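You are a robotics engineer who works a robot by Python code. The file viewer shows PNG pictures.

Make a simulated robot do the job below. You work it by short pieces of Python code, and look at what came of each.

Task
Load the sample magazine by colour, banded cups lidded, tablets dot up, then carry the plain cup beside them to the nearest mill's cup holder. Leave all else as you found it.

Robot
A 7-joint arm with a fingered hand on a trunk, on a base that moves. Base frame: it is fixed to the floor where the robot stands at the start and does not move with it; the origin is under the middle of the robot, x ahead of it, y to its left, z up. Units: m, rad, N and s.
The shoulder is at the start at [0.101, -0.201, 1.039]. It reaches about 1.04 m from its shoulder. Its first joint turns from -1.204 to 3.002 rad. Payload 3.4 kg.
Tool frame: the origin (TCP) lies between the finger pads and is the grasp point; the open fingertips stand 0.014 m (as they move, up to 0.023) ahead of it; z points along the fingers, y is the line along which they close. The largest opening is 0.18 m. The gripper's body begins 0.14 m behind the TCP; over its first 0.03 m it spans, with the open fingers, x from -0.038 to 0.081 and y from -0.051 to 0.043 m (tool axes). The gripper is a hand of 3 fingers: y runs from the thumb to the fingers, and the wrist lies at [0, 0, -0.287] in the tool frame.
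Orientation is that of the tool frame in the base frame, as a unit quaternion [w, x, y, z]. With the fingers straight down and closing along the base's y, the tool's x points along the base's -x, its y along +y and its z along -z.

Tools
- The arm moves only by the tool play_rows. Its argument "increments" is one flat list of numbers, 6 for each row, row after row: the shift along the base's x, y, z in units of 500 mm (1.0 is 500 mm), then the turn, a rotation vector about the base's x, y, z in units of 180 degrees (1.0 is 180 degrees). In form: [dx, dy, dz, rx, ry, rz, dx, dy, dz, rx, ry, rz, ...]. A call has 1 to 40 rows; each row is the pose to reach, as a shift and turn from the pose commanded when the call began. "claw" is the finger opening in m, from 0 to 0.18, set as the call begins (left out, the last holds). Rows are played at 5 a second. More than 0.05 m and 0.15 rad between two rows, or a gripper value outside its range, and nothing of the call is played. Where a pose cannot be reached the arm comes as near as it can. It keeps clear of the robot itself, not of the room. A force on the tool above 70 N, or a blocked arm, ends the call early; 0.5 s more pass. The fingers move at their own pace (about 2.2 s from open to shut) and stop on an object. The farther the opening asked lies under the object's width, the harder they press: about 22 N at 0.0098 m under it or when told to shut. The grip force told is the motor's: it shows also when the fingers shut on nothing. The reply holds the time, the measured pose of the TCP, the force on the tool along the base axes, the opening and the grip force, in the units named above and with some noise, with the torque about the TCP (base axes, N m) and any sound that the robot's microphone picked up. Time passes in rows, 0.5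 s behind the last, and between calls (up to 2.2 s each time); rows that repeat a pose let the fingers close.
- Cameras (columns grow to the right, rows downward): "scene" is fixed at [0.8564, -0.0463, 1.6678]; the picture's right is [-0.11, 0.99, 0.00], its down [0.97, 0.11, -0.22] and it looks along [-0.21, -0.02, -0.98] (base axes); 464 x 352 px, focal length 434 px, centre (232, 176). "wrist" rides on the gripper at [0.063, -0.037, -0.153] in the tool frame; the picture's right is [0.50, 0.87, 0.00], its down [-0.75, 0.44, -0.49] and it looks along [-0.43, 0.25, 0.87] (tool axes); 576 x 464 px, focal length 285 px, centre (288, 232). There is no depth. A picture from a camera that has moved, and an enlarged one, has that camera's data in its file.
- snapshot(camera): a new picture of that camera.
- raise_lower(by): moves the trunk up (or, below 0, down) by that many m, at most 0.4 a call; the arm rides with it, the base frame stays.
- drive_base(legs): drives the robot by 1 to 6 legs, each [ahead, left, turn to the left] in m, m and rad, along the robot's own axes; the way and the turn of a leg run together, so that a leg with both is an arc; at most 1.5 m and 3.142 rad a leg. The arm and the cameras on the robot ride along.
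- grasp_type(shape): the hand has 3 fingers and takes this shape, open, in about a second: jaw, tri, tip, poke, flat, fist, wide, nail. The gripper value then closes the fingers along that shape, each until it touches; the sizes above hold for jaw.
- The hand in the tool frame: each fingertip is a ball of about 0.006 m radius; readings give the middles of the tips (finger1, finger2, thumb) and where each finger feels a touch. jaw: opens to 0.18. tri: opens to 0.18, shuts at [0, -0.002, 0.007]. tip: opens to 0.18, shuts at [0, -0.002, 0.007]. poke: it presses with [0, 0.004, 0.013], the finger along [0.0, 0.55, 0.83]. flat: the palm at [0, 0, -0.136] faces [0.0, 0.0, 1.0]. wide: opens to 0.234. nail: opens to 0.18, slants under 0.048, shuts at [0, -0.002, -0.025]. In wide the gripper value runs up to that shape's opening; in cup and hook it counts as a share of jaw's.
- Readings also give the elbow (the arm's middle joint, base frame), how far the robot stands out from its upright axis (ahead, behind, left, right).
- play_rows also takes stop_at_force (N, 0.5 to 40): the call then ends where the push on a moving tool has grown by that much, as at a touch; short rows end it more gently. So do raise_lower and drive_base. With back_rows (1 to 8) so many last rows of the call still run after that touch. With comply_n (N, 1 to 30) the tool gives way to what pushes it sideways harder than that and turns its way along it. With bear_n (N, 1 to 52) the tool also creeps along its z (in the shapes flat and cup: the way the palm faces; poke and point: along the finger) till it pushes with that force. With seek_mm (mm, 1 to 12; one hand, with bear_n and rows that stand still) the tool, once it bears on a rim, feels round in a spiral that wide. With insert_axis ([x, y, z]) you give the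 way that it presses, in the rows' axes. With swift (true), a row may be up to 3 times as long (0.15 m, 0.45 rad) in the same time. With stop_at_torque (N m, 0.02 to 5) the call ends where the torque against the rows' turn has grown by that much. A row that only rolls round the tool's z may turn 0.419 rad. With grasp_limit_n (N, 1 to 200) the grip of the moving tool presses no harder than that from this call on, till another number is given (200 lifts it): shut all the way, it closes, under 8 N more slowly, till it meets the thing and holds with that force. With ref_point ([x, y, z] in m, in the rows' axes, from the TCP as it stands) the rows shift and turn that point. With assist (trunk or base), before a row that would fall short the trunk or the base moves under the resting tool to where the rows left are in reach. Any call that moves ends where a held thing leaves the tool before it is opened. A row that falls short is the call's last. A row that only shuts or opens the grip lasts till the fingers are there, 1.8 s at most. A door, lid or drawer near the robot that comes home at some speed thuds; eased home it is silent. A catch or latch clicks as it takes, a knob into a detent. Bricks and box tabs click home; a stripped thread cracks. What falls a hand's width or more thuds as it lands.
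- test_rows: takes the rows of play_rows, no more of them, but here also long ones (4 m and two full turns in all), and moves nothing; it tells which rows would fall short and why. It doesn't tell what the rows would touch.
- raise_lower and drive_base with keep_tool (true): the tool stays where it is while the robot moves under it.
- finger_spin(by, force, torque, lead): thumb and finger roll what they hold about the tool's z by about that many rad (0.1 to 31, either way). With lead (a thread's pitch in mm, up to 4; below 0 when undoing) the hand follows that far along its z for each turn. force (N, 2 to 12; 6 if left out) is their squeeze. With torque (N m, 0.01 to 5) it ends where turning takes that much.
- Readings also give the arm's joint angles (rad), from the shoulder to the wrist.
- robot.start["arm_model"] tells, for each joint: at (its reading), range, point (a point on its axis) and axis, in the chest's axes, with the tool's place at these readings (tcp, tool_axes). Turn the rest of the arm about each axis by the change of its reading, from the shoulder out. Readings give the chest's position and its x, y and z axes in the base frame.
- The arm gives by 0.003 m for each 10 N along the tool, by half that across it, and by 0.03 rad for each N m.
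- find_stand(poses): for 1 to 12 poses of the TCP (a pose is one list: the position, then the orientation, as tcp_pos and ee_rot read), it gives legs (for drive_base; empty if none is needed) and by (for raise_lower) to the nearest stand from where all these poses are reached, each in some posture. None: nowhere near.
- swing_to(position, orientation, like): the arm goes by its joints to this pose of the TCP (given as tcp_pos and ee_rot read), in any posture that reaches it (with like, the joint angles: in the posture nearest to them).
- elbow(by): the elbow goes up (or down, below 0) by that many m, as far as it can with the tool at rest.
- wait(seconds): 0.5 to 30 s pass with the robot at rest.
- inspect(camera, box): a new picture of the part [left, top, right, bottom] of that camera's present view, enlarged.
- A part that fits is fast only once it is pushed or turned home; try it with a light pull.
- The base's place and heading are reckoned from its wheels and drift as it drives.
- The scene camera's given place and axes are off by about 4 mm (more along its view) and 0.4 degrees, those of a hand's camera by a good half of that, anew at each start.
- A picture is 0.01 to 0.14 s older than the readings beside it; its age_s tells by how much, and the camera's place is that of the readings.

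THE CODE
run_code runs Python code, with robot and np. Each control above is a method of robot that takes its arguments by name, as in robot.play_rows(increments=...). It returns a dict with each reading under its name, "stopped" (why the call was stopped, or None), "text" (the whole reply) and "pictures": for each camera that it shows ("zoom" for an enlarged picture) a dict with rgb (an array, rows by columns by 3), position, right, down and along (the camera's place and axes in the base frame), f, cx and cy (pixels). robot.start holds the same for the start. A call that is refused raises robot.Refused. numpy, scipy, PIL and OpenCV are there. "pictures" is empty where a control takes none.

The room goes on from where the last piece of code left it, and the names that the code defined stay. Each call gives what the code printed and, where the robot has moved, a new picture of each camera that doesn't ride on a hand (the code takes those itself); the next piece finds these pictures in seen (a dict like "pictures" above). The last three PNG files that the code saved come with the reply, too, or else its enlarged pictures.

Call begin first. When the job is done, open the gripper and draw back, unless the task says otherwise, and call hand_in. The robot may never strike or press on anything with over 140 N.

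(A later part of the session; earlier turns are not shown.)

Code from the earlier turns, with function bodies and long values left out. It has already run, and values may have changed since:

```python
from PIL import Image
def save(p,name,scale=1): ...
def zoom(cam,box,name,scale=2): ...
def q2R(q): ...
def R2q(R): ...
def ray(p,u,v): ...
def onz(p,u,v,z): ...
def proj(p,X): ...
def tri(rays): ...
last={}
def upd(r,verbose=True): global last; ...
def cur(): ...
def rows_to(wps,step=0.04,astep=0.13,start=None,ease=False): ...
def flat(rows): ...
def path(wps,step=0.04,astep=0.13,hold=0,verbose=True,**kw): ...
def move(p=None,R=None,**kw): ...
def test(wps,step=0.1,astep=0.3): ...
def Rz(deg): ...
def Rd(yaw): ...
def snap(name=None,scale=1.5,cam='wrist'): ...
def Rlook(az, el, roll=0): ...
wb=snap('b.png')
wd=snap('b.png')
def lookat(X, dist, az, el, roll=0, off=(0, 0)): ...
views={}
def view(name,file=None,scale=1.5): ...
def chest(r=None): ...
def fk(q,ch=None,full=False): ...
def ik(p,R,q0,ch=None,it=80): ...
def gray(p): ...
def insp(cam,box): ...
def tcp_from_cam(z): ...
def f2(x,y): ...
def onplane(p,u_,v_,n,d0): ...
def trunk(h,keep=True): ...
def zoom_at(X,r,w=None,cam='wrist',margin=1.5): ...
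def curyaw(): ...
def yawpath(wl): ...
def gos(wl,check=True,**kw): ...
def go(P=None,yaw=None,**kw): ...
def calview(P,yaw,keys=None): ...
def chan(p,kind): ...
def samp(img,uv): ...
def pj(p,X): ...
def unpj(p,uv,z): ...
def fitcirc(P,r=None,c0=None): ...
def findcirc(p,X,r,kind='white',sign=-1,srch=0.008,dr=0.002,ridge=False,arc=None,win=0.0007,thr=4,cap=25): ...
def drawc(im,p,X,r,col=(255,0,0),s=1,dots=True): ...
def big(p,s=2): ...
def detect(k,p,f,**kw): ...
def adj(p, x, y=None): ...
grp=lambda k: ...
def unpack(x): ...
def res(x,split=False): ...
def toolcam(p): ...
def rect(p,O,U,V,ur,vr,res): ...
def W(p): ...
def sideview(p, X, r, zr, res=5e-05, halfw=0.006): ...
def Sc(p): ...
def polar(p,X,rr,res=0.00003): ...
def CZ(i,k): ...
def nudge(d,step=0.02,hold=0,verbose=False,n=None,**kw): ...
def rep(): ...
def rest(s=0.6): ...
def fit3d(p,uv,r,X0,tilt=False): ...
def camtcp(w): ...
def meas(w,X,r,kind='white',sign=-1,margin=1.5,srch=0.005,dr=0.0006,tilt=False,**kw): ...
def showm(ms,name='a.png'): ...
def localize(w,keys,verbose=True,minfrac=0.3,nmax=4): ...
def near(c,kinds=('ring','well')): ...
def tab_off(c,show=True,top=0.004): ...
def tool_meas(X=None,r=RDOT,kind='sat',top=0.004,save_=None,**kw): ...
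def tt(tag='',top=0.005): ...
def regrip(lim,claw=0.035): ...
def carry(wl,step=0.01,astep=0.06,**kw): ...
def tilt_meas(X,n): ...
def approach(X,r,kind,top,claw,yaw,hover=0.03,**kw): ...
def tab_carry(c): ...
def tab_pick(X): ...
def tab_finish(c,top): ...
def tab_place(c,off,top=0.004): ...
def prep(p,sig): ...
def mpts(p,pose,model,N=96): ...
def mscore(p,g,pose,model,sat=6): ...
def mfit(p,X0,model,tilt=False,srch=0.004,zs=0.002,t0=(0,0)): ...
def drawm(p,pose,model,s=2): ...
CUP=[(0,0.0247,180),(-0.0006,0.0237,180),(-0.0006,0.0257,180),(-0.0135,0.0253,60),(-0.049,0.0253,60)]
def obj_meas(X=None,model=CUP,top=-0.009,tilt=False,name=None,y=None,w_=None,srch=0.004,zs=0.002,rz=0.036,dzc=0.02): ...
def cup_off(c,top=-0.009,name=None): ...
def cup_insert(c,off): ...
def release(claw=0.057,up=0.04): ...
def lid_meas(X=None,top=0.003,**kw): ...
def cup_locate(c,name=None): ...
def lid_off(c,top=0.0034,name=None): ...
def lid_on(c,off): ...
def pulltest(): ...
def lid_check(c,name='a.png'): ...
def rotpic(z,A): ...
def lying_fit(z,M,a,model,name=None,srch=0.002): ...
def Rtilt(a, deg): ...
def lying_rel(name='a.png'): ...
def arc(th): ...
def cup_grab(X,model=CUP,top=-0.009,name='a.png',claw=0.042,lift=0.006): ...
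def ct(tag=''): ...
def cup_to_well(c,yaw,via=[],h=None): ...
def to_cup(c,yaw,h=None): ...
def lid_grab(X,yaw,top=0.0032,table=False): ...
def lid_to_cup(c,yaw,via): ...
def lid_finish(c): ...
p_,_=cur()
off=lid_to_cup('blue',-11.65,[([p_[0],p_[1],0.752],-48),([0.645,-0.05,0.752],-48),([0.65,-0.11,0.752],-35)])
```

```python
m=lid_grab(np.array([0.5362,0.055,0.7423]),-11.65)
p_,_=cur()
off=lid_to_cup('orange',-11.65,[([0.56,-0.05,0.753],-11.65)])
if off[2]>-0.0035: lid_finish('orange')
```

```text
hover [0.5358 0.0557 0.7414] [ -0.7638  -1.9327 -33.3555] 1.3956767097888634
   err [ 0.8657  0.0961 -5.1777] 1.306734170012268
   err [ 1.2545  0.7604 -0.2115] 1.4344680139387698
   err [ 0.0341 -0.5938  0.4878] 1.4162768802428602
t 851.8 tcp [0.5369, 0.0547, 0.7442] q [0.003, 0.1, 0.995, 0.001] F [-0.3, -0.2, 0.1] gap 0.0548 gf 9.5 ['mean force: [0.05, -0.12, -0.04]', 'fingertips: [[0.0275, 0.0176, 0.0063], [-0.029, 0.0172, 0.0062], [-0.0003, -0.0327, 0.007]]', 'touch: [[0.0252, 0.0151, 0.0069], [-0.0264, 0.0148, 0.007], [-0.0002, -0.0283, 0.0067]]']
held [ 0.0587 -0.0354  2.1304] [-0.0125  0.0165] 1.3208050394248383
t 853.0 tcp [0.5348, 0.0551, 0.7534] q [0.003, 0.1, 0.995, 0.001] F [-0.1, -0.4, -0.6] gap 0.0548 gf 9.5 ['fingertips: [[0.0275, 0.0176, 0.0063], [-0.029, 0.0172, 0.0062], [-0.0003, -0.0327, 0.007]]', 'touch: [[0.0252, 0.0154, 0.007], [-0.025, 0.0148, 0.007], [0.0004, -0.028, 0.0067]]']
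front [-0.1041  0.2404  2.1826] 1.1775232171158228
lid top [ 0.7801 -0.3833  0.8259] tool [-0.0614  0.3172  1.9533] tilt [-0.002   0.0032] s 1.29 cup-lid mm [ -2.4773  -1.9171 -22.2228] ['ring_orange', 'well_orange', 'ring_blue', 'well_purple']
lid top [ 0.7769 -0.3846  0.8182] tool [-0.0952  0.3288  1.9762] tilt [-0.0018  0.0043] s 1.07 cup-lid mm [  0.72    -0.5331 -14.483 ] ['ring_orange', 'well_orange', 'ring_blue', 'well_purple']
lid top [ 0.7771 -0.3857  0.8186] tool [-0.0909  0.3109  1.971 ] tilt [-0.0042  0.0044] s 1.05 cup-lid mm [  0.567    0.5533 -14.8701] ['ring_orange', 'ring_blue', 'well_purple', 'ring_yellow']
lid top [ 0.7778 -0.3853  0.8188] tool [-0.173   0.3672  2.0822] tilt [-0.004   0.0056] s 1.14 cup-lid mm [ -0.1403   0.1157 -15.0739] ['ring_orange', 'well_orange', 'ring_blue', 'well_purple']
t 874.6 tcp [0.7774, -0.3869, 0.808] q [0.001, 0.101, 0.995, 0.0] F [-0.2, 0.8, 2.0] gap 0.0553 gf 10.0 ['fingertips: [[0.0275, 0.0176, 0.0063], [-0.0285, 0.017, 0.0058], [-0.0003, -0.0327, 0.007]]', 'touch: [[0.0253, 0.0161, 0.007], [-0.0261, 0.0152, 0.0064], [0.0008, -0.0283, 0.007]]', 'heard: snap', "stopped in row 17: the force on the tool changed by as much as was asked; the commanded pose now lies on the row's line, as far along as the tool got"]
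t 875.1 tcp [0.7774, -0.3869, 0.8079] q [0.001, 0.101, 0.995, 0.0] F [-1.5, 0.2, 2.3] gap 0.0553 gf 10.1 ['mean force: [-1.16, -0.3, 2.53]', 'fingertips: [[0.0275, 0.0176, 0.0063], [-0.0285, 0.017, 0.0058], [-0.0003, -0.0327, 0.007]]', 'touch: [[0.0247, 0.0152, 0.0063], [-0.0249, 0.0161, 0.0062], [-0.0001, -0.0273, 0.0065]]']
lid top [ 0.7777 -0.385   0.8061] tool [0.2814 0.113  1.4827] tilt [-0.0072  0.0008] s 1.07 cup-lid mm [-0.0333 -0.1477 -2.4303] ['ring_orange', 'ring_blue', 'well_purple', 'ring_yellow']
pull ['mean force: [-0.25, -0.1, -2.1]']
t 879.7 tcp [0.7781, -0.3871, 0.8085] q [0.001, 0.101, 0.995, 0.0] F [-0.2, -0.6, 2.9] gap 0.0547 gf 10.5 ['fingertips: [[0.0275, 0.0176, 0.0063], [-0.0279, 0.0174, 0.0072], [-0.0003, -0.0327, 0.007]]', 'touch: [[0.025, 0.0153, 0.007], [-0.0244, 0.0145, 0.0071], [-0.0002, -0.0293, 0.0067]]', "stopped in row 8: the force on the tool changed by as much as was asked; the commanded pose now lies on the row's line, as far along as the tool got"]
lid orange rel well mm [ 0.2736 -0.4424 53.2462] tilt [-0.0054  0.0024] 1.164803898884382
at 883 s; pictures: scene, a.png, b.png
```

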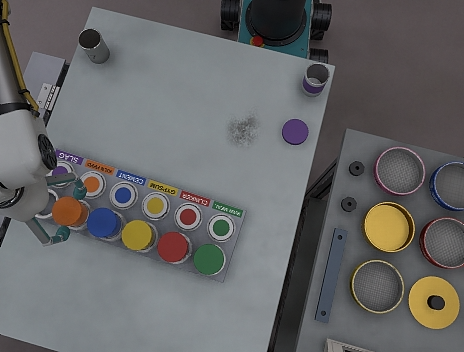

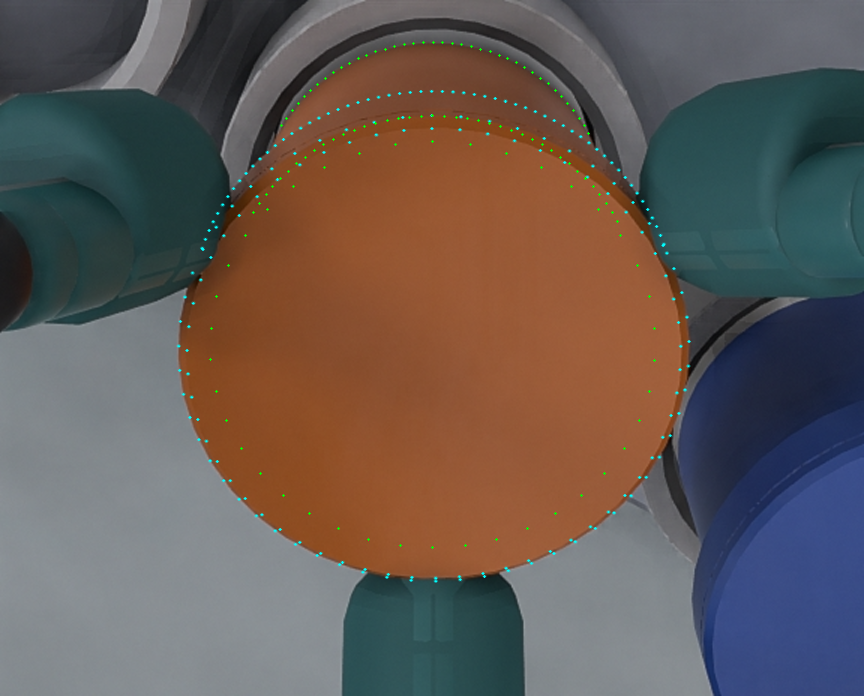

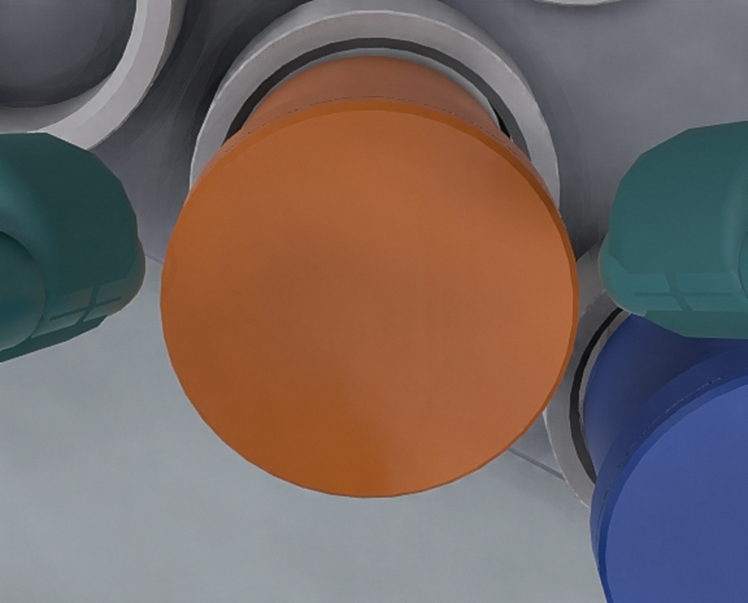

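```python
m=to_cup('purple',-11.65,0.32)
nudge([0,0,0.002])
cup_to_well('purple',-11.65,via=[(0.46,-0.03,-11.65),(0.57,-0.2,-11.65)],h=0.24)
```

```text
[1.712, 0.225, -1.953, 2.203, 1.421, -1.232, 0.62] [0.4646, -0.2568, 1.2359]
hover [0.423  0.0882 0.7929] [ -1.9082   1.4856 -32.7562] 1.6141325956020076
   err [-0.7858 -1.1475  0.5097] 1.5769642752384867
   err [ 0.2556 -0.0496  0.2811] 1.5976430082317374
t 899.1 tcp [0.4222, 0.0858, 0.7833] q [-0.001, 0.101, 0.995, -0.001] F [0.0, -0.4, 0.1] gap 0.0493 gf 16.5 ['mean force: [0.28, -0.16, 0.16]', 'fingertips: [[0.0252, 0.0138, 0.0063], [-0.0243, 0.0155, 0.0074], [0.0, -0.0275, 0.0064]]', 'touch: [[0.0229, 0.0127, 0.0066], [-0.0225, 0.0126, 0.0056], [-0.0011, -0.0249, 0.0069]]']
held [-0.0391  0.0794 -9.9177] [0.0022 0.0095] 1.6372289605536827
t 899.9 tcp [0.4232, 0.0866, 0.7879] q [-0.001, 0.101, 0.995, -0.001] F [0.0, -0.1, -1.3] gap 0.0493 gf 16.7 ['fingertips: [[0.0252, 0.0147, 0.0058], [-0.0243, 0.0155, 0.0074], [0.0, -0.0275, 0.0064]]', 'touch: [[0.022, 0.0125, 0.006], [-0.0218, 0.0131, 0.0061], [-0.0015, -0.0245, 0.0055]]']
start 900.5 [-0.0333  0.0811 -9.9259] [0.004  0.0103] gap 0.0493 gf 16.5 [[0.0252, 0.0147, 0.0058], [-0.0243, 0.0155, 0.0074], [0.0, -0.0275, 0.0064]] None
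front 913.4 [-0.0857 -0.9381 -9.8231] [-0.0011  0.0024] gap 0.0489 gf 16.0 [[0.0247, 0.0149, 0.0052], [-0.0254, 0.0139, 0.0057], [0.0, -0.029, 0.0065]] None
[1.866, 0.799, -1.958, 1.129, 1.787, -1.377, -1.08] [-0.245, 0.297]
cup top [ 0.7646 -0.4553  0.8321] tilt [-0.0053 -0.0057] s 1.70 foot off mm [-2.5452 -2.5192 -6.8394] ['ring_purple', 'ring_orange', 'ring_blue', 'ring_yellow']
cup top [ 0.7616 -0.4583  0.8291] tilt [-0.006  -0.0057] s 1.69 foot off mm [ 0.3725  0.4953 -3.8118] ['ring_purple', 'ring_orange', 'ring_blue', 'ring_yellow']
t 925.2 tcp [0.7598, -0.4591, 0.7937] q [0.0, 0.101, 0.995, 0.001] F [1.9, -0.1, 0.8] gap 0.0489 gf 16.2 ['fingertips: [[0.0247, 0.0149, 0.0052], [-0.0256, 0.0133, 0.0064], [0.0, -0.029, 0.0065]]', 'touch: [[0.0219, 0.0122, 0.0063], [-0.0216, 0.0115, 0.0061], [-0.001, -0.0261, 0.0058]]', "stopped in row 22: the force on the tool changed by as much as was asked; the commanded pose now lies on the row's line, as far along as the tool got"]
t 925.7 tcp [0.7598, -0.4591, 0.7937] q [0.0, 0.101, 0.995, 0.001] F [1.7, 0.1, 0.0] gap 0.0489 gf 15.7 ['mean force: [0.93, 0.47, 0.76]', 'fingertips: [[0.0247, 0.0149, 0.0052], [-0.0256, 0.0133, 0.0064], [0.0, -0.029, 0.0065]]', 'touch: [[0.0221, 0.011, 0.0064], [-0.0212, 0.012, 0.0061], [-0.0011, -0.0255, 0.0062]]']
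cup top [ 0.7612 -0.4575  0.8041] tilt [0.0084 0.0047] s 1.57 foot off mm [ 1.7646  0.4666 21.2032] ['ring_purple', 'ring_orange', 'ring_blue']
cup purple [ 0.7617 -0.4574  0.8035] rel well [-0.6636 -0.0303 50.7551] 1.4671393866686175 ['ring_purple', 'well_purple', 'ring_orange', 'ring_blue']
at 929 s; pictures: scene, a.png, b.png
```

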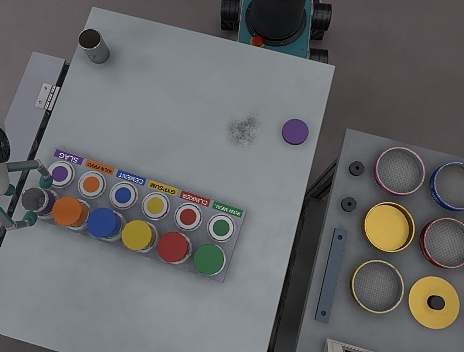

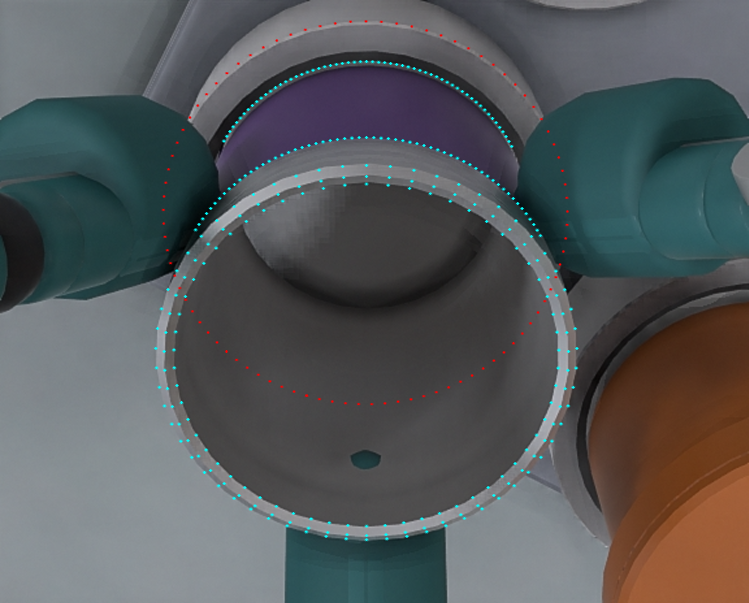

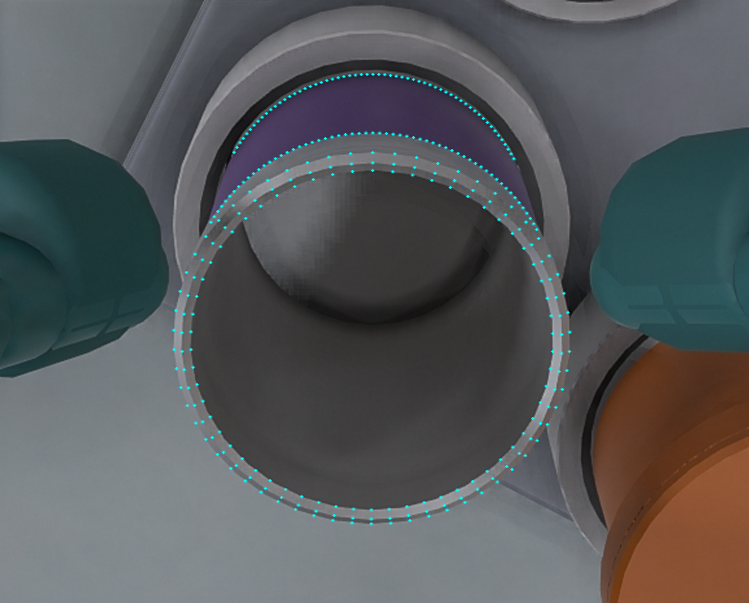

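```python
m=lid_grab(np.array([0.5362,0.055,0.7314]),-11.65,top=0.0033,table=True)
p_,_=cur()
off=lid_to_cup('purple',-11.65,[([0.55,-0.03,0.752],-11.65)])
if off[2]>-0.0035: lid_finish('purple')
```

```text
hover [0.5364 0.0576 0.732 ] [ -2.0465   0.6973 -32.8408] 1.1648367467517742
   err [-0.2882  0.6937 -5.7577] 1.1397705544396968
t 940.6 tcp [0.5356, 0.0554, 0.7345] q [-0.002, 0.102, 0.995, 0.001] F [-0.9, 0.5, 0.2] gap 0.0693 gf 0.0 ['fingertips: [[0.0358, 0.0206, 0.0077], [-0.0358, 0.0205, 0.0083], [-0.0002, -0.041, 0.0076]]', 'touch: [-, [-0.0368, 0.0216, 0.0146], -]', "stopped in row 8: the force on the tool changed by as much as was asked; the commanded pose now lies on the row's line, as far along as the tool got"]
t 943.2 tcp [0.5357, 0.0554, 0.7343] q [-0.002, 0.102, 0.995, 0.001] F [0.1, 0.3, -0.2] gap 0.0539 gf 8.3 ['mean force: [-0.04, 0.1, 0.38]', 'fingertips: [[0.0277, 0.0162, 0.0065], [-0.0294, 0.0162, 0.0069], [-0.0009, -0.0328, 0.0066]]', 'touch: [[0.0247, 0.014, 0.0073], [-0.0252, 0.0151, 0.0064], [-0.0014, -0.029, 0.0073]]']
held [-0.6589 -0.0559  3.4139] [-0.0018  0.0092] 0.9519989663920244
t 944.5 tcp [0.5345, 0.056, 0.7425] q [-0.002, 0.102, 0.995, 0.001] F [-0.2, 0.0, -0.2] gap 0.0539 gf 8.2 ['fingertips: [[0.0277, 0.0162, 0.0065], [-0.0294, 0.0162, 0.0069], [-0.0009, -0.0328, 0.0066]]', 'touch: [[0.0256, 0.0145, 0.0072], [-0.0257, 0.0151, 0.0067], [-0.0011, -0.0291, 0.0065]]']
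front [-0.7775 -0.3582  3.3182] 0.819883324416458
lid top [ 0.7643 -0.4561  0.8277] tool [-0.6939 -0.3572  3.462 ] tilt [-0.0028 -0.0025] s 1.11 cup-lid mm [ -2.6108  -1.3157 -24.2241] ['ring_purple', 'ring_orange', 'ring_blue', 'ring_yellow']
lid top [ 0.76   -0.4578  0.8174] tool [-0.4683 -0.3522  3.3614] tilt [-0.0101 -0.0027] s 0.96 cup-lid mm [  1.7485   0.3833 -13.842 ] ['ring_purple', 'ring_orange', 'ring_blue', 'ring_yellow']
lid top [ 0.7612 -0.4569  0.8177] tool [-0.4628 -0.3946  3.2748] tilt [-0.0047 -0.0068] s 0.96 cup-lid mm [  0.5699  -0.4891 -14.1795] ['ring_purple', 'ring_orange', 'ring_blue', 'ring_yellow']
lid top [ 0.7615 -0.4572  0.8179] tool [-0.389  -0.4354  3.1755] tilt [-0.0042 -0.005 ] s 1.00 cup-lid mm [  0.2676  -0.1971 -14.4035] ['ring_purple', 'ring_orange', 'ring_blue', 'ring_yellow']
t 967.5 tcp [0.7607, -0.4592, 0.8095] q [0.0, 0.101, 0.995, 0.0] F [0.0, 0.5, 2.9] gap 0.0549 gf 10.5 ['fingertips: [[0.0277, 0.0162, 0.0065], [-0.0294, 0.0162, 0.0069], [0.0003, -0.0323, 0.0065]]', 'touch: [[0.0247, 0.0139, 0.0065], [-0.0262, 0.0144, 0.0066], [-0.0016, -0.0295, 0.006]]', 'heard: snap', "stopped in row 16: the force on the tool changed by as much as was asked; the commanded pose now lies on the row's line, as far along as the tool got"]
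t 968.0 tcp [0.7607, -0.4593, 0.8095] q [0.0, 0.101, 0.995, 0.0] F [-0.7, 0.7, 2.9] gap 0.0549 gf 9.9 ['mean force: [-0.76, 0.13, 2.43]', 'fingertips: [[0.0277, 0.0162, 0.0065], [-0.0294, 0.0162, 0.0069], [0.0003, -0.0323, 0.0065]]', 'touch: [[0.0242, 0.0139, 0.0072], [-0.0256, 0.015, 0.0067], [-0.0005, -0.0299, 0.0065]]']
lid top [ 0.762  -0.4571  0.806 ] tool [-0.4026 -0.1492  2.5639] tilt [-0.0028  0.0011] s 0.94 cup-lid mm [-0.249  -0.3032 -2.4915] ['ring_purple', 'ring_orange', 'ring_blue']
pull ['mean force: [-0.03, -0.07, -2.14]']
t 972.5 tcp [0.7601, -0.4599, 0.8096] q [0.0, 0.101, 0.995, 0.0] F [0.5, 1.0, 0.4] gap 0.0549 gf 10.7 ['fingertips: [[0.0277, 0.0162, 0.0065], [-0.0288, 0.0154, 0.0073], [-0.0008, -0.0332, 0.0062]]', 'touch: [[0.0249, 0.0137, 0.0076], [-0.0255, 0.0145, 0.0076], [-0.0016, -0.0294, 0.0061]]', "stopped in row 8: the force on the tool changed by as much as was asked; the commanded pose now lies on the row's line, as far along as the tool got"]
lid purple rel well mm [-0.4067 -0.3923 52.945 ] tilt [-0.0036  0.002 ] 1.0421234144240472
at 976 s; pictures: scene, a.png, b.png
```

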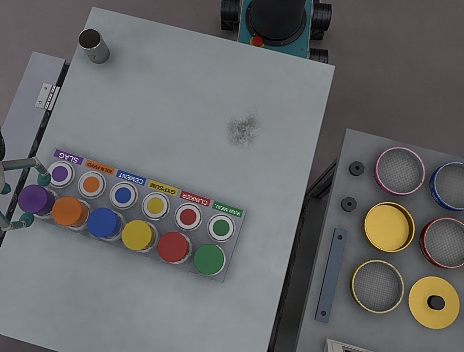

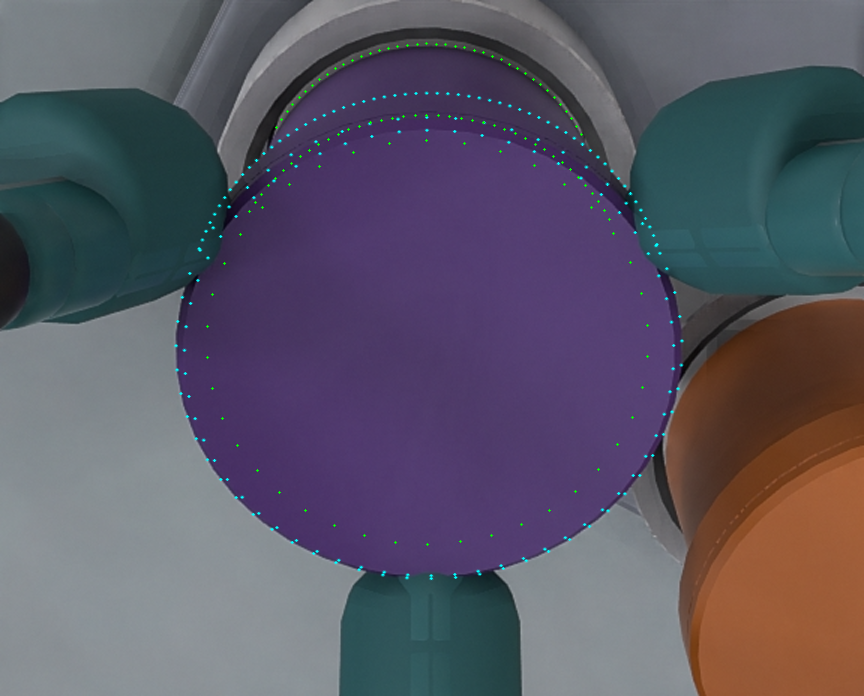

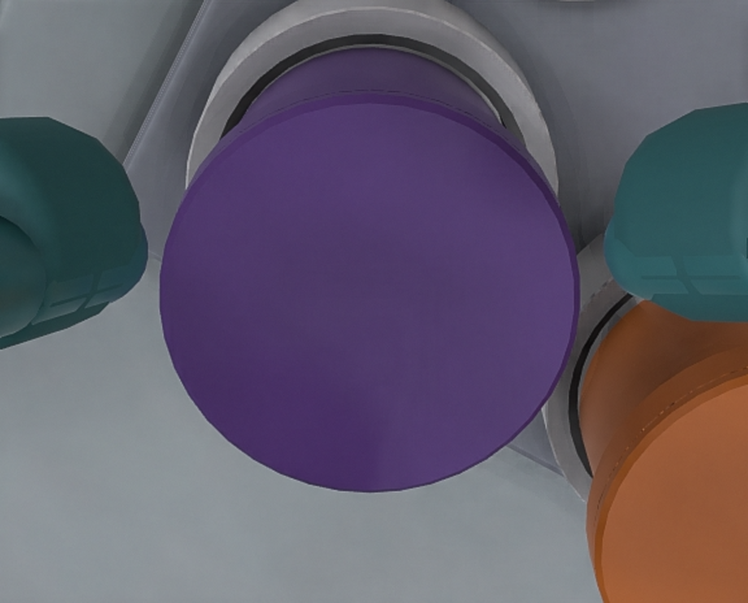

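```python
p_,_=cur()
gos([([p_[0],p_[1],0.87],None),([0.58,-0.40,0.88],-11.65)],claw=0.14,step=0.03,verbose=False)
trunk(0.42)
PV=[]
PC=np.array([0.393,-0.415,0.80])
for P,yaw in [([0.50,-0.36,0.88],-150),([0.42,-0.38,0.90],-110),([0.38,-0.48,0.88],40)]:
    go(P,yaw,verbose=False);rest(1);w_=W(snap());z=W(zoom_at(PC-[0,0,0.03],0.045,w_,margin=1.3));PV.append(z)
Image.fromarray(np.hstack([z['rgb'] for z in PV])).save('a.png')
```

```text
at 996 s; pictures: scene, a.png
```

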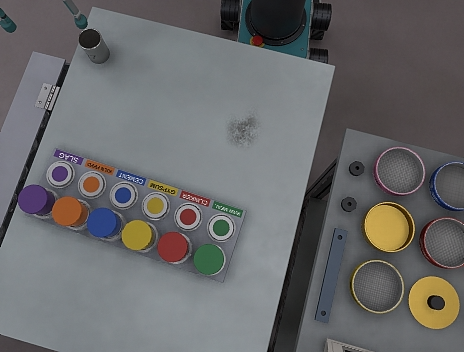

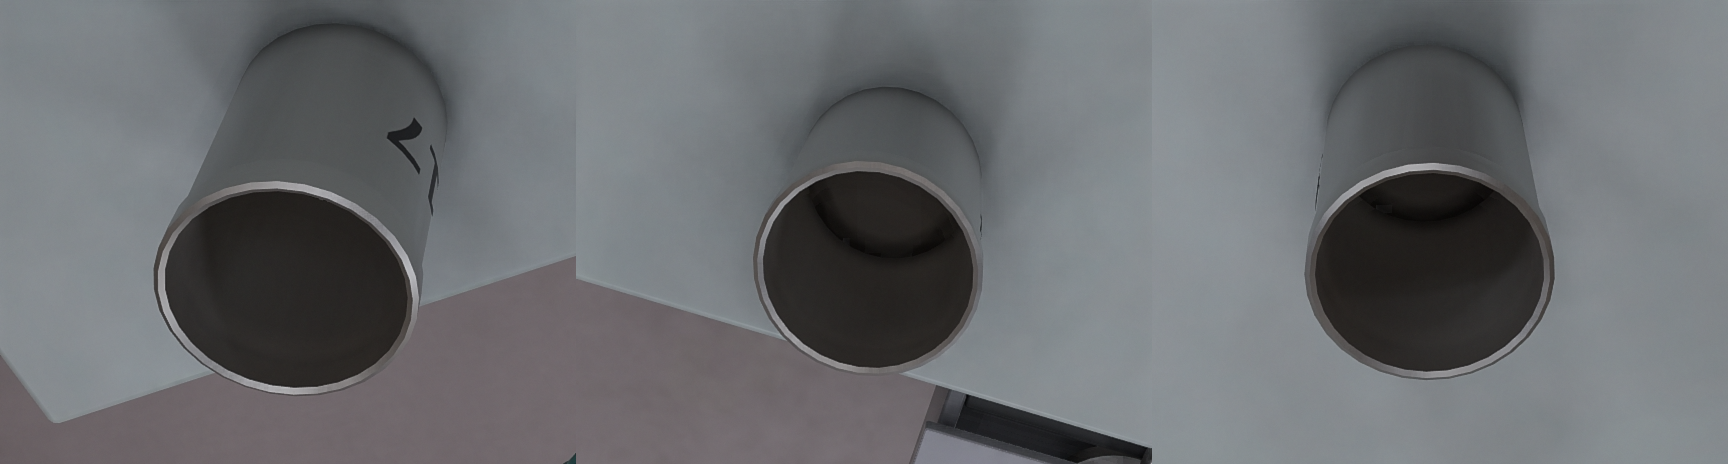

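```python
X,e=tri([ray(PV[0],287,287),ray(PV[1],292,268),ray(PV[2],278,271)]);print(X,e)
for z in PV:
    ps,s=mfit(z,X,CUP[:3],srch=0.002,zs=0.002);print(ps,s)
PC=X.copy()
# mill 1 from the survey pictures wb, wd
for nm,pb,pd in [('near block screw',(226,507),(262,251)),('far block screw',(237,476),(274,211)),('mill1 foot',(249,518),(298,259)),('mill2 foot',(305,445),(359,200)),('mill2 foot2',(405,381),(477,141)),('flap corner',(228,583),(219,305))]:
    print(nm,tri([ray(wb,pb[0]/1.5,pb[1]/1.5),ray(wd,pd[0]/1.5,pd[1]/1.5)]),onz(wd,pd[0]/1.5,pd[1]/1.5,0))
print(onz(wd,357/1.5,677/1.5,0.72),onz(wd,408/1.5,634/1.5,0.72),onz(wd,219/1.5,305/1.5,0.72),onz(wd,255/1.5,357/1.5,0.13),onz(wd,299/1.5,222/1.5,0.13))
```

```text
[ 0.3955 -0.4166  0.7887] [np.float64(0.0004221123287885793), np.float64(0.00043540189457249987), np.float64(0.00034152683518613025)]
[ 0.3964 -0.4167  0.7926  0.      0.    ] 1.9280914161231637
[ 0.3966 -0.4186  0.7873  0.      0.    ] 1.1959430215721143
[ 0.3951 -0.4172  0.7928  0.      0.    ] 1.7586033198460076
near block screw (array([ 1.4968, -0.936 ,  0.3959]), [np.float64(0.014010785530277842), np.float64(0.014010785530277757)]) [ 1.9456 -1.0749  0.    ]
far block screw (array([ 1.5809, -1.0456,  0.421 ]), [np.float64(0.005259226621289969), np.float64(0.005259226621290109)]) [ 2.1493 -1.2724  0.    ]
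mill1 foot (array([ 1.7419, -1.1408,  0.0451]), [np.float64(0.0018152951934675616), np.float64(0.0018152951934674963)]) [ 1.7877 -1.1591  0.    ]
mill2 foot (array([ 1.9335, -1.6313, -0.0025]), [np.float64(0.00724172669863109), np.float64(0.007241726698630934)]) [ 1.9215 -1.6211  0.    ]
mill2 foot2 (array([ 1.7946, -2.3653,  0.0644]), [np.float64(0.003717542465027912), np.float64(0.0037175424650280732)]) [ 1.8625 -2.4498  0.    ]
flap corner (array([ 1.0203, -0.665 ,  0.7253]), [np.float64(0.0003292085689497106), np.float64(0.00032920856894964195)]) [ 1.7936 -0.7753  0.    ]
[ 0.414  -0.4934  0.72  ] [ 0.4023 -0.5619  0.72  ] [ 1.0256 -0.6655  0.72  ] [ 1.3603 -0.7235  0.13  ] [ 1.8358 -1.238   0.13  ]
at 996 s; pictures: none, as the robot has not moved
```

```python
gos([([0.40,-0.5,1.0],-30),([0.25,-0.62,1.05],-120),([0.15,-0.65,1.05],-200)],verbose=False);rest(0.5)
w_=W(view('back','a.png'))
for px in [(288,330),(288,380),(200,380),(380,380)]: print(px,onz(w_,*px,0))
print(last['joint angles'],last['stands out'])
```

```text
Traceback (most recent call last):
  File "code100", line 2, in <module>
    gos([([0.40,-0.5,1.0],-30),([0.25,-0.62,1.05],-120),([0.15,-0.65,1.05],-200)],verbose=False);rest(0.5)
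    ~~~^^^^^^^^^^^^^^^^^^^^^^^^^^^^^^^^^^^^^^^^^^^^^^^^^^^^^^^^^^^^^^^^^^^^^^^^^^^^^^^^^^^^^^^^^
  File "code25", line 18, in gos
    if not t.startswith('every row'): raise Exception(t)
                                      ^^^^^^^^^^^^^^^^^^
Exception: would fall short: row 17, 18, 19, 20, 21, 22 (row 17: joint 7 at its end (1 is at the shoulder); short by 0.006 m and 2.339 rad; another posture of the arm reaches the last pose; with assist the robot looks for a place from which the rows are in reach)
fingertips at the last pose, as now bent (base frame): [[0.2, -0.709, 1.044], [0.076, -0.663, 1.043], [0.177, -0.578, 1.042]]
at 996 s; pictures: scene
```

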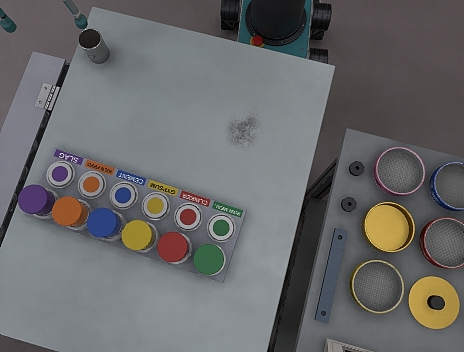

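```python
gos([([0.40,-0.5,1.0],-30),([0.25,-0.62,1.05],-100)],verbose=False)
gos([([0.15,-0.65,1.05],-200)],verbose=False);rest(0.5)
w_=W(view('back','a.png'))
for px in [(288,330),(288,380),(200,380),(380,380)]: print(px,onz(w_,*px,0))
print(last['joint angles'],last['stands out'])
```

```text
(288, 330) [-1.123  -0.8762  0.    ]
(288, 380) [-1.6102 -0.963   0.    ]
(200, 380) [-1.7185 -0.3644  0.    ]
(380, 380) [-1.4973 -1.5877  0.    ]
[1.529, 2.375, -1.41, 2.21, 1.672, -1.649, 1.763] [0.276, 0.301, 0.24, 0.727]
at 1005 s; pictures: scene, a.png
```

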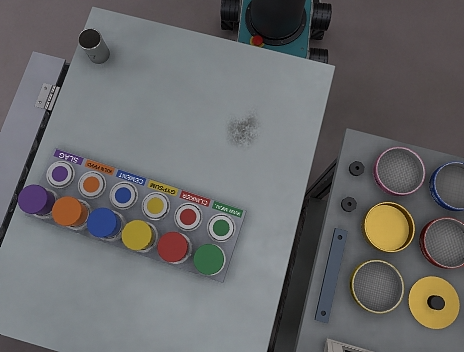

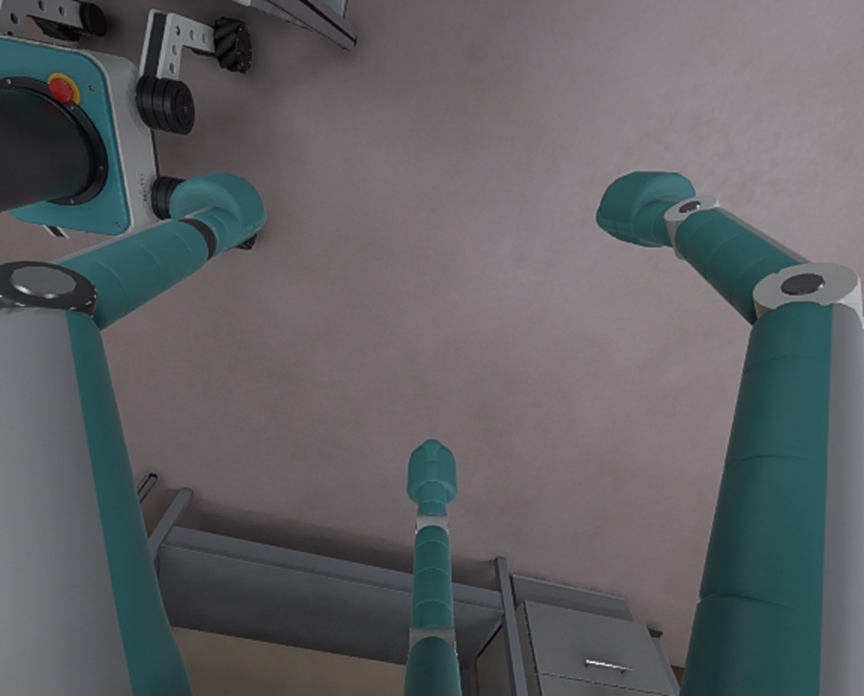

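```python
gos([([0.25,-0.62,1.05],-100)],verbose=False)
gos([([0.42,-0.45,1.03],-60),([0.55,-0.2,1.0],-30)],verbose=False)
def base(): return np.array(last['robot x, y, heading'])
def leg(x,y,h=None):
    b=base();c,s=np.cos(b[2]),np.sin(b[2]);d=np.array([x,y])-b[:2]
    return [float(c*d[0]+s*d[1]),float(-s*d[0]+c*d[1]),0.0]
def drive_to(x,y,**kw):
    r=upd(robot.drive_base(legs=[leg(x,y)],**kw),False);print(base(),r['stopped'],r['tcp_pos']);return r
def turn_to(h,**kw):
    r=upd(robot.drive_base(legs=[[0,0,float(np.radians(h)-base()[2])]],**kw),False);print(base(),r['stopped'],r['tcp_pos']);return r
drive_to(-0.17,0.0);drive_to(-0.15,-1.35);drive_to(0.62,-1.65);turn_to(38.5)
snap('a.png')
```

```text
[-0.1712  0.0073  0.009 ] None [0.3318, -0.1959, 1.0017]
[-0.1443 -1.3388  0.01  ] None [0.3589, -1.5312, 1.0017]
[ 0.616  -1.6415  0.009 ] None [1.1223, -1.8371, 1.0004]
[ 0.6203 -1.6419  0.665 ] None [1.1378, -1.489, 1.0011]
at 1029 s; pictures: scene, a.png
```

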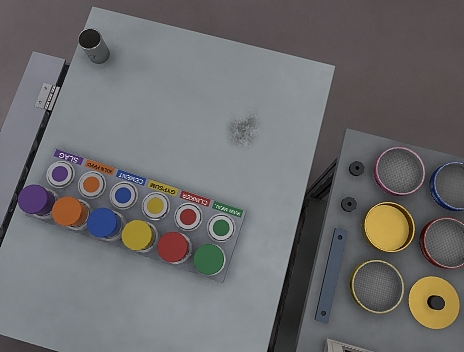

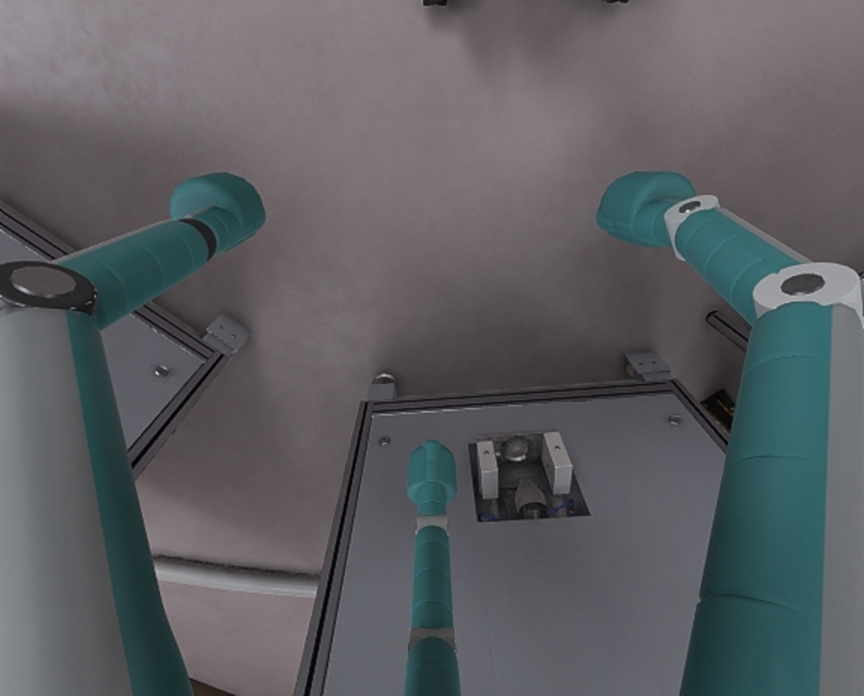

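```python
w_=W(view('m0'));A_=onz(w_,366/1.5,402/1.5,0.13);B_=onz(w_,680/1.5,380/1.5,0.13);print(A_,B_,np.degrees(np.arctan2(*(B_-A_)[[1,0]]))-90)
z=W(insp('wrist',[295,270,415,367]));views['m0z']=z;Image.fromarray(z['rgb'][::-1,::-1]).resize((1152,928),Image.LANCZOS).save('a.png')
for hh in (0.28,0.16,0.08,0.01):
    trunk(hh,keep=False);print(hh,last['tcp_pos'],last['chest position'],last['chest axes'][0],last['stands out'],last['joint angles'],last['trunk travel left (down, up)'])
snap('b.png')
```

```text
[ 1.802  -1.2103  0.13  ] [ 1.1816 -0.5368  0.13  ] 42.65009495572809
0.28 [1.137, -1.4904, 0.8741] [0.6471, -1.6267, 1.1734] [0.7835, 0.6143, -0.0938] [0.594, 0.279, 0.258, 0.571] [1.23, 0.911, -1.093, 2.22, 1.428, -1.824, 0.183] [-0.28, 0.262]
0.16 [1.1363, -1.4898, 0.7543] [0.6851, -1.5957, 1.0531] [0.7597, 0.5966, -0.2587] [0.594, 0.279, 0.258, 0.576] [1.206, 0.915, -0.878, 2.379, 1.422, -1.948, 0.264] [-0.16, 0.382]
0.08 [1.1376, -1.489, 0.6742] [0.7204, -1.569, 0.9742] [0.719, 0.5656, -0.404] [0.594, 0.278, 0.258, 0.583] [1.265, 0.942, -0.785, 2.51, 1.45, -1.984, 0.337] [-0.08, 0.462]
0.01 [1.1317, -1.4944, 0.5548] [0.7514, -1.5428, 0.9039] [0.6618, 0.5216, -0.5385] [0.594, 0.278, 0.258, 0.58] [1.241, 0.925, -0.744, 2.522, 1.442, -2.016, 0.34] [-0.01, 0.532]
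at 1037 s; pictures: scene, a.png, b.png
```

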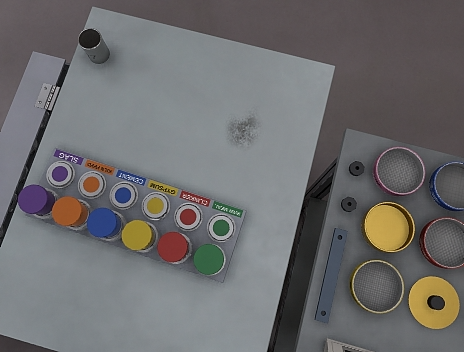

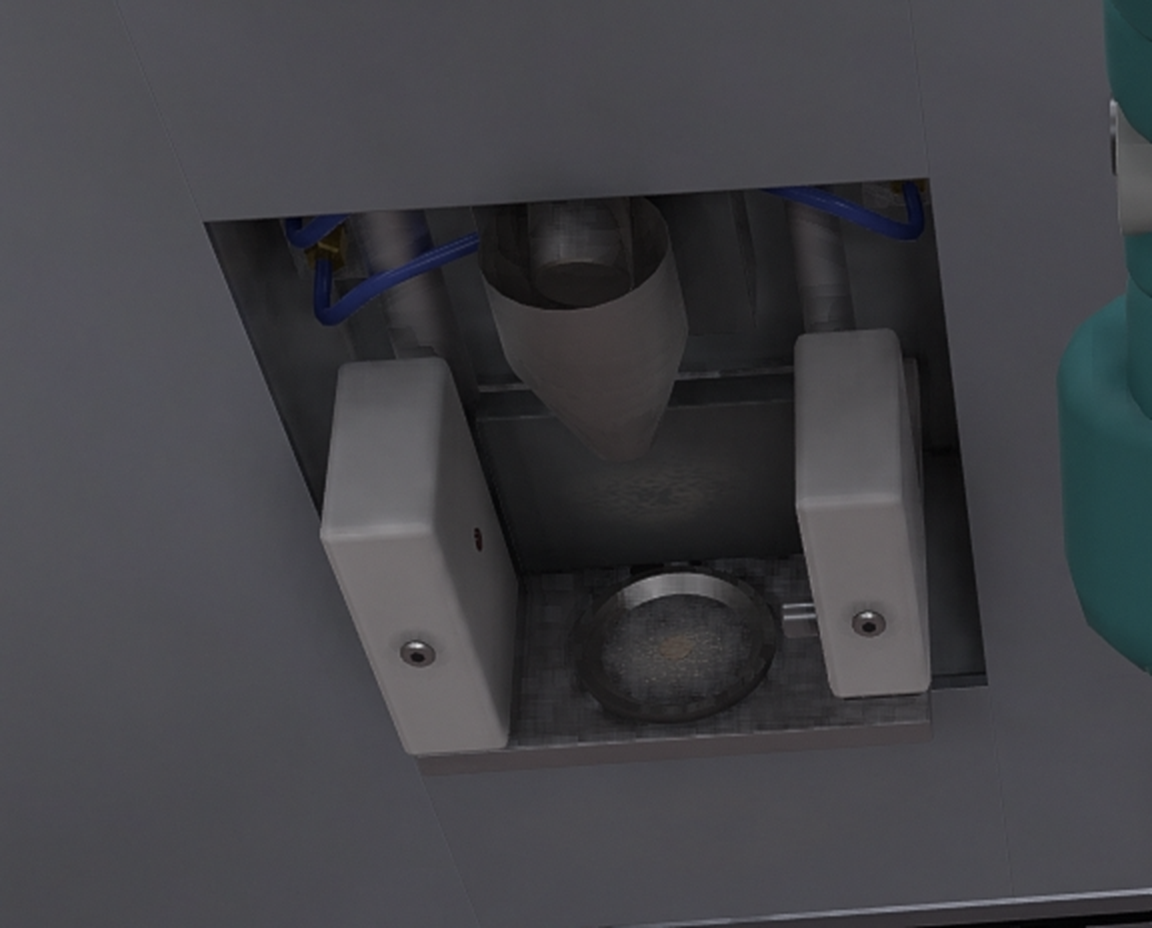

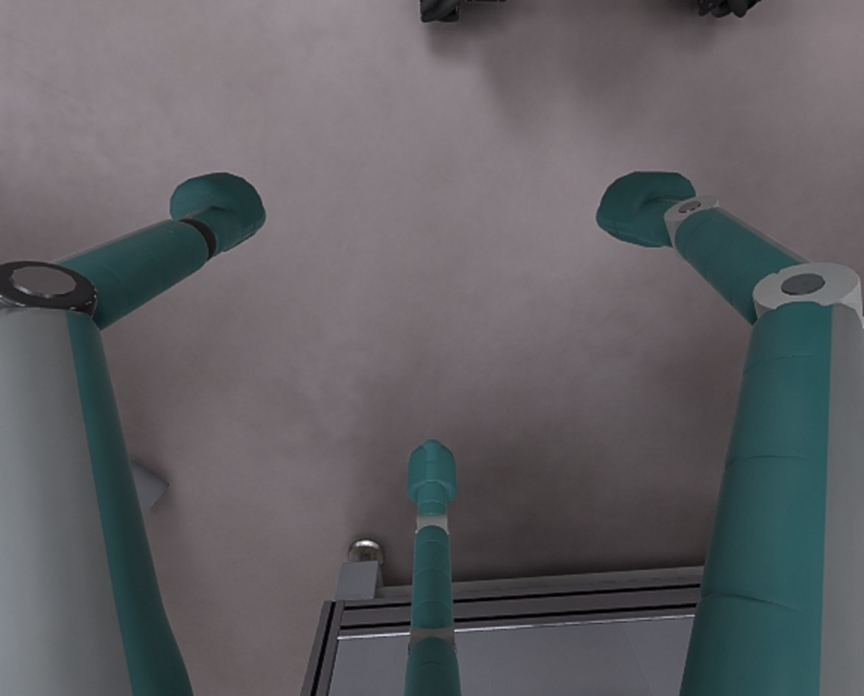

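```python
AZ=42.65;U=np.array([np.cos(np.radians(AZ)),np.sin(np.radians(AZ)),0]);V=np.array([-U[1],U[0],0])
H=onz(views['m0z'],675/2*-1+576,464-645/2,0.36);print(H)
turn_to(AZ)
b_=base();tgt=H[:2]-U[:2]*0.92+V[:2]*0.15;print(tgt,b_)
drive_to(*tgt)
P,R=lookat(H+[0,0,0.05],0.42,AZ,-30,0);print(P,R.as_matrix())
print(test([(P,R)]))
q,e,mg,el=ik(P,R,last['joint angles']);print(q,e,mg,el)
```

```text
[ 1.5329 -0.9076  0.36  ]
[ 0.623  -1.6415  0.746 ] None [1.1201, -1.4563, 0.555]
[ 0.7546 -1.4206] [ 0.623  -1.6415  0.746 ]
[ 0.7522 -1.4273  0.747 ] None [1.25, -1.2339, 0.556]
[ 1.3776 -1.0513  0.5453] [[ 0.3453  0.5837  0.7349]
 [-0.3602 -0.6407  0.678 ]
 [ 0.8666 -0.4988 -0.011 ]]
every row is in reach
fingertips at the last pose, as now bent (base frame): [[1.428, -1.096, 0.583], [1.382, -1.049, 0.469], [1.339, -0.998, 0.583]]
[ 0.1779 -0.2761 -0.1392  2.0576 -0.2327 -0.1298  2.0147] 3.5787744722417974e-16 0.1253299739611789 [ 0.864  -1.4436  0.5421]
at 1040 s; pictures: scene
```

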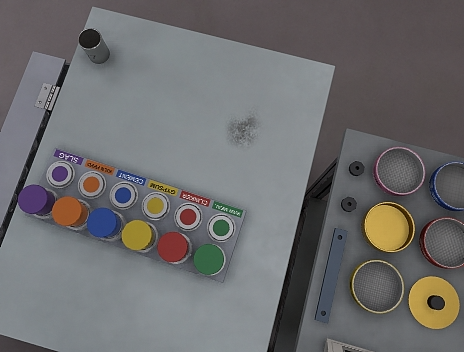

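```python
MV=[]
def mview(P,R,name,up=True,rz=0.12):
    wps=[(P,R)];t=test(wps)
    if not t.startswith('every'): raise Exception(t)
    path(wps,step=0.03,verbose=False);rest(1.0)
    w_=W(snap());uv=proj(w_,H+[0,0,0.06]);d=(H-w_['position'])@w_['along'];hw=min(200,rz*w_['f']/d*1.24);hh=hw*464/576
    cx=np.clip(uv[0],hw,576-hw);cy=np.clip(uv[1],hh,464-hh)
    z=W(insp('wrist',[cx-hw,cy-hh,cx+hw,cy+hh]))
    if up:
        z=dict(z);z.update(rgb=z['rgb'][::-1,::-1].copy(),right=-z['right'],down=-z['down'],cx=576-z['cx'],cy=464-z['cy'])
    MV.append(z);save(z,name,2);print(len(MV)-1,z['position'],last['joint angles'])
    return z
nudge([0,0,0],claw=0.18,hold=1)
P,R=lookat(H+[0,0,0.05],0.36,AZ,-3,180);print(P,R.as_matrix()[:,2])
mview(P,R,'a.png')
P,R=lookat(H+[0,0,0.05],0.36,AZ,-28,180);print(P,R.as_matrix()[:,2])
mview(P,R,'b.png');
```

```text
[ 1.3919 -1.0367  0.4086] [ 0.6217  0.5717 -0.5354]
Traceback (most recent call last):
  File "code105", line 16, in <module>
    mview(P,R,'a.png')
    ~~~~~^^^^^^^^^^^^^
  File "code105", line 5, in mview
    if not t.startswith('every'): raise Exception(t)
                                  ^^^^^^^^^^^^^^^^^^
Exception: would fall short: row 1 (row 1: joint 4, 6 at its end (1 is at the shoulder); short by 0.046 m and 0.192 rad; another posture of the arm reaches the last pose; with assist the robot looks for a place from which the rows are in reach)
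fingertips at the last pose, as now bent (base frame): [[1.32, -0.988, 0.364], [1.433, -0.997, 0.486], [1.433, -1.11, 0.364]]
at 1041 s; pictures: scene
```

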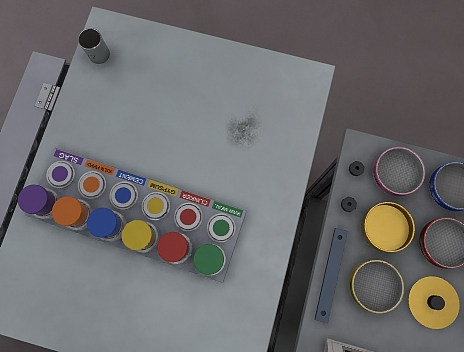

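```python
p_,R_=cur()
wps=[(p_+U*0.05-[0,0,0.09],None)];print(test(wps));path(wps,step=0.03,verbose=False)
P,R=lookat(H+[0,0,0.05],0.42,AZ,-3,180)
mview(P,R,'a.png')
P,R=lookat(H+[0,0,0.05],0.42,AZ,-28,180)
mview(P,R,'b.png');
```

```text
every row is in reach
fingertips at the last pose, as now bent (base frame): [[1.195, -1.173, 0.465], [1.356, -1.138, 0.446], [1.307, -1.296, 0.464]]
0 [ 1.2244 -1.1908  0.4309] [0.876, 0.838, -1.335, 2.049, -0.565, -1.175, 0.579]
1 [ 1.2628 -1.1536  0.6062] [1.265, 0.81, -1.154, 2.309, 0.412, -1.595, 0.216]
at 1048 s; pictures: scene, a.png, b.png
```

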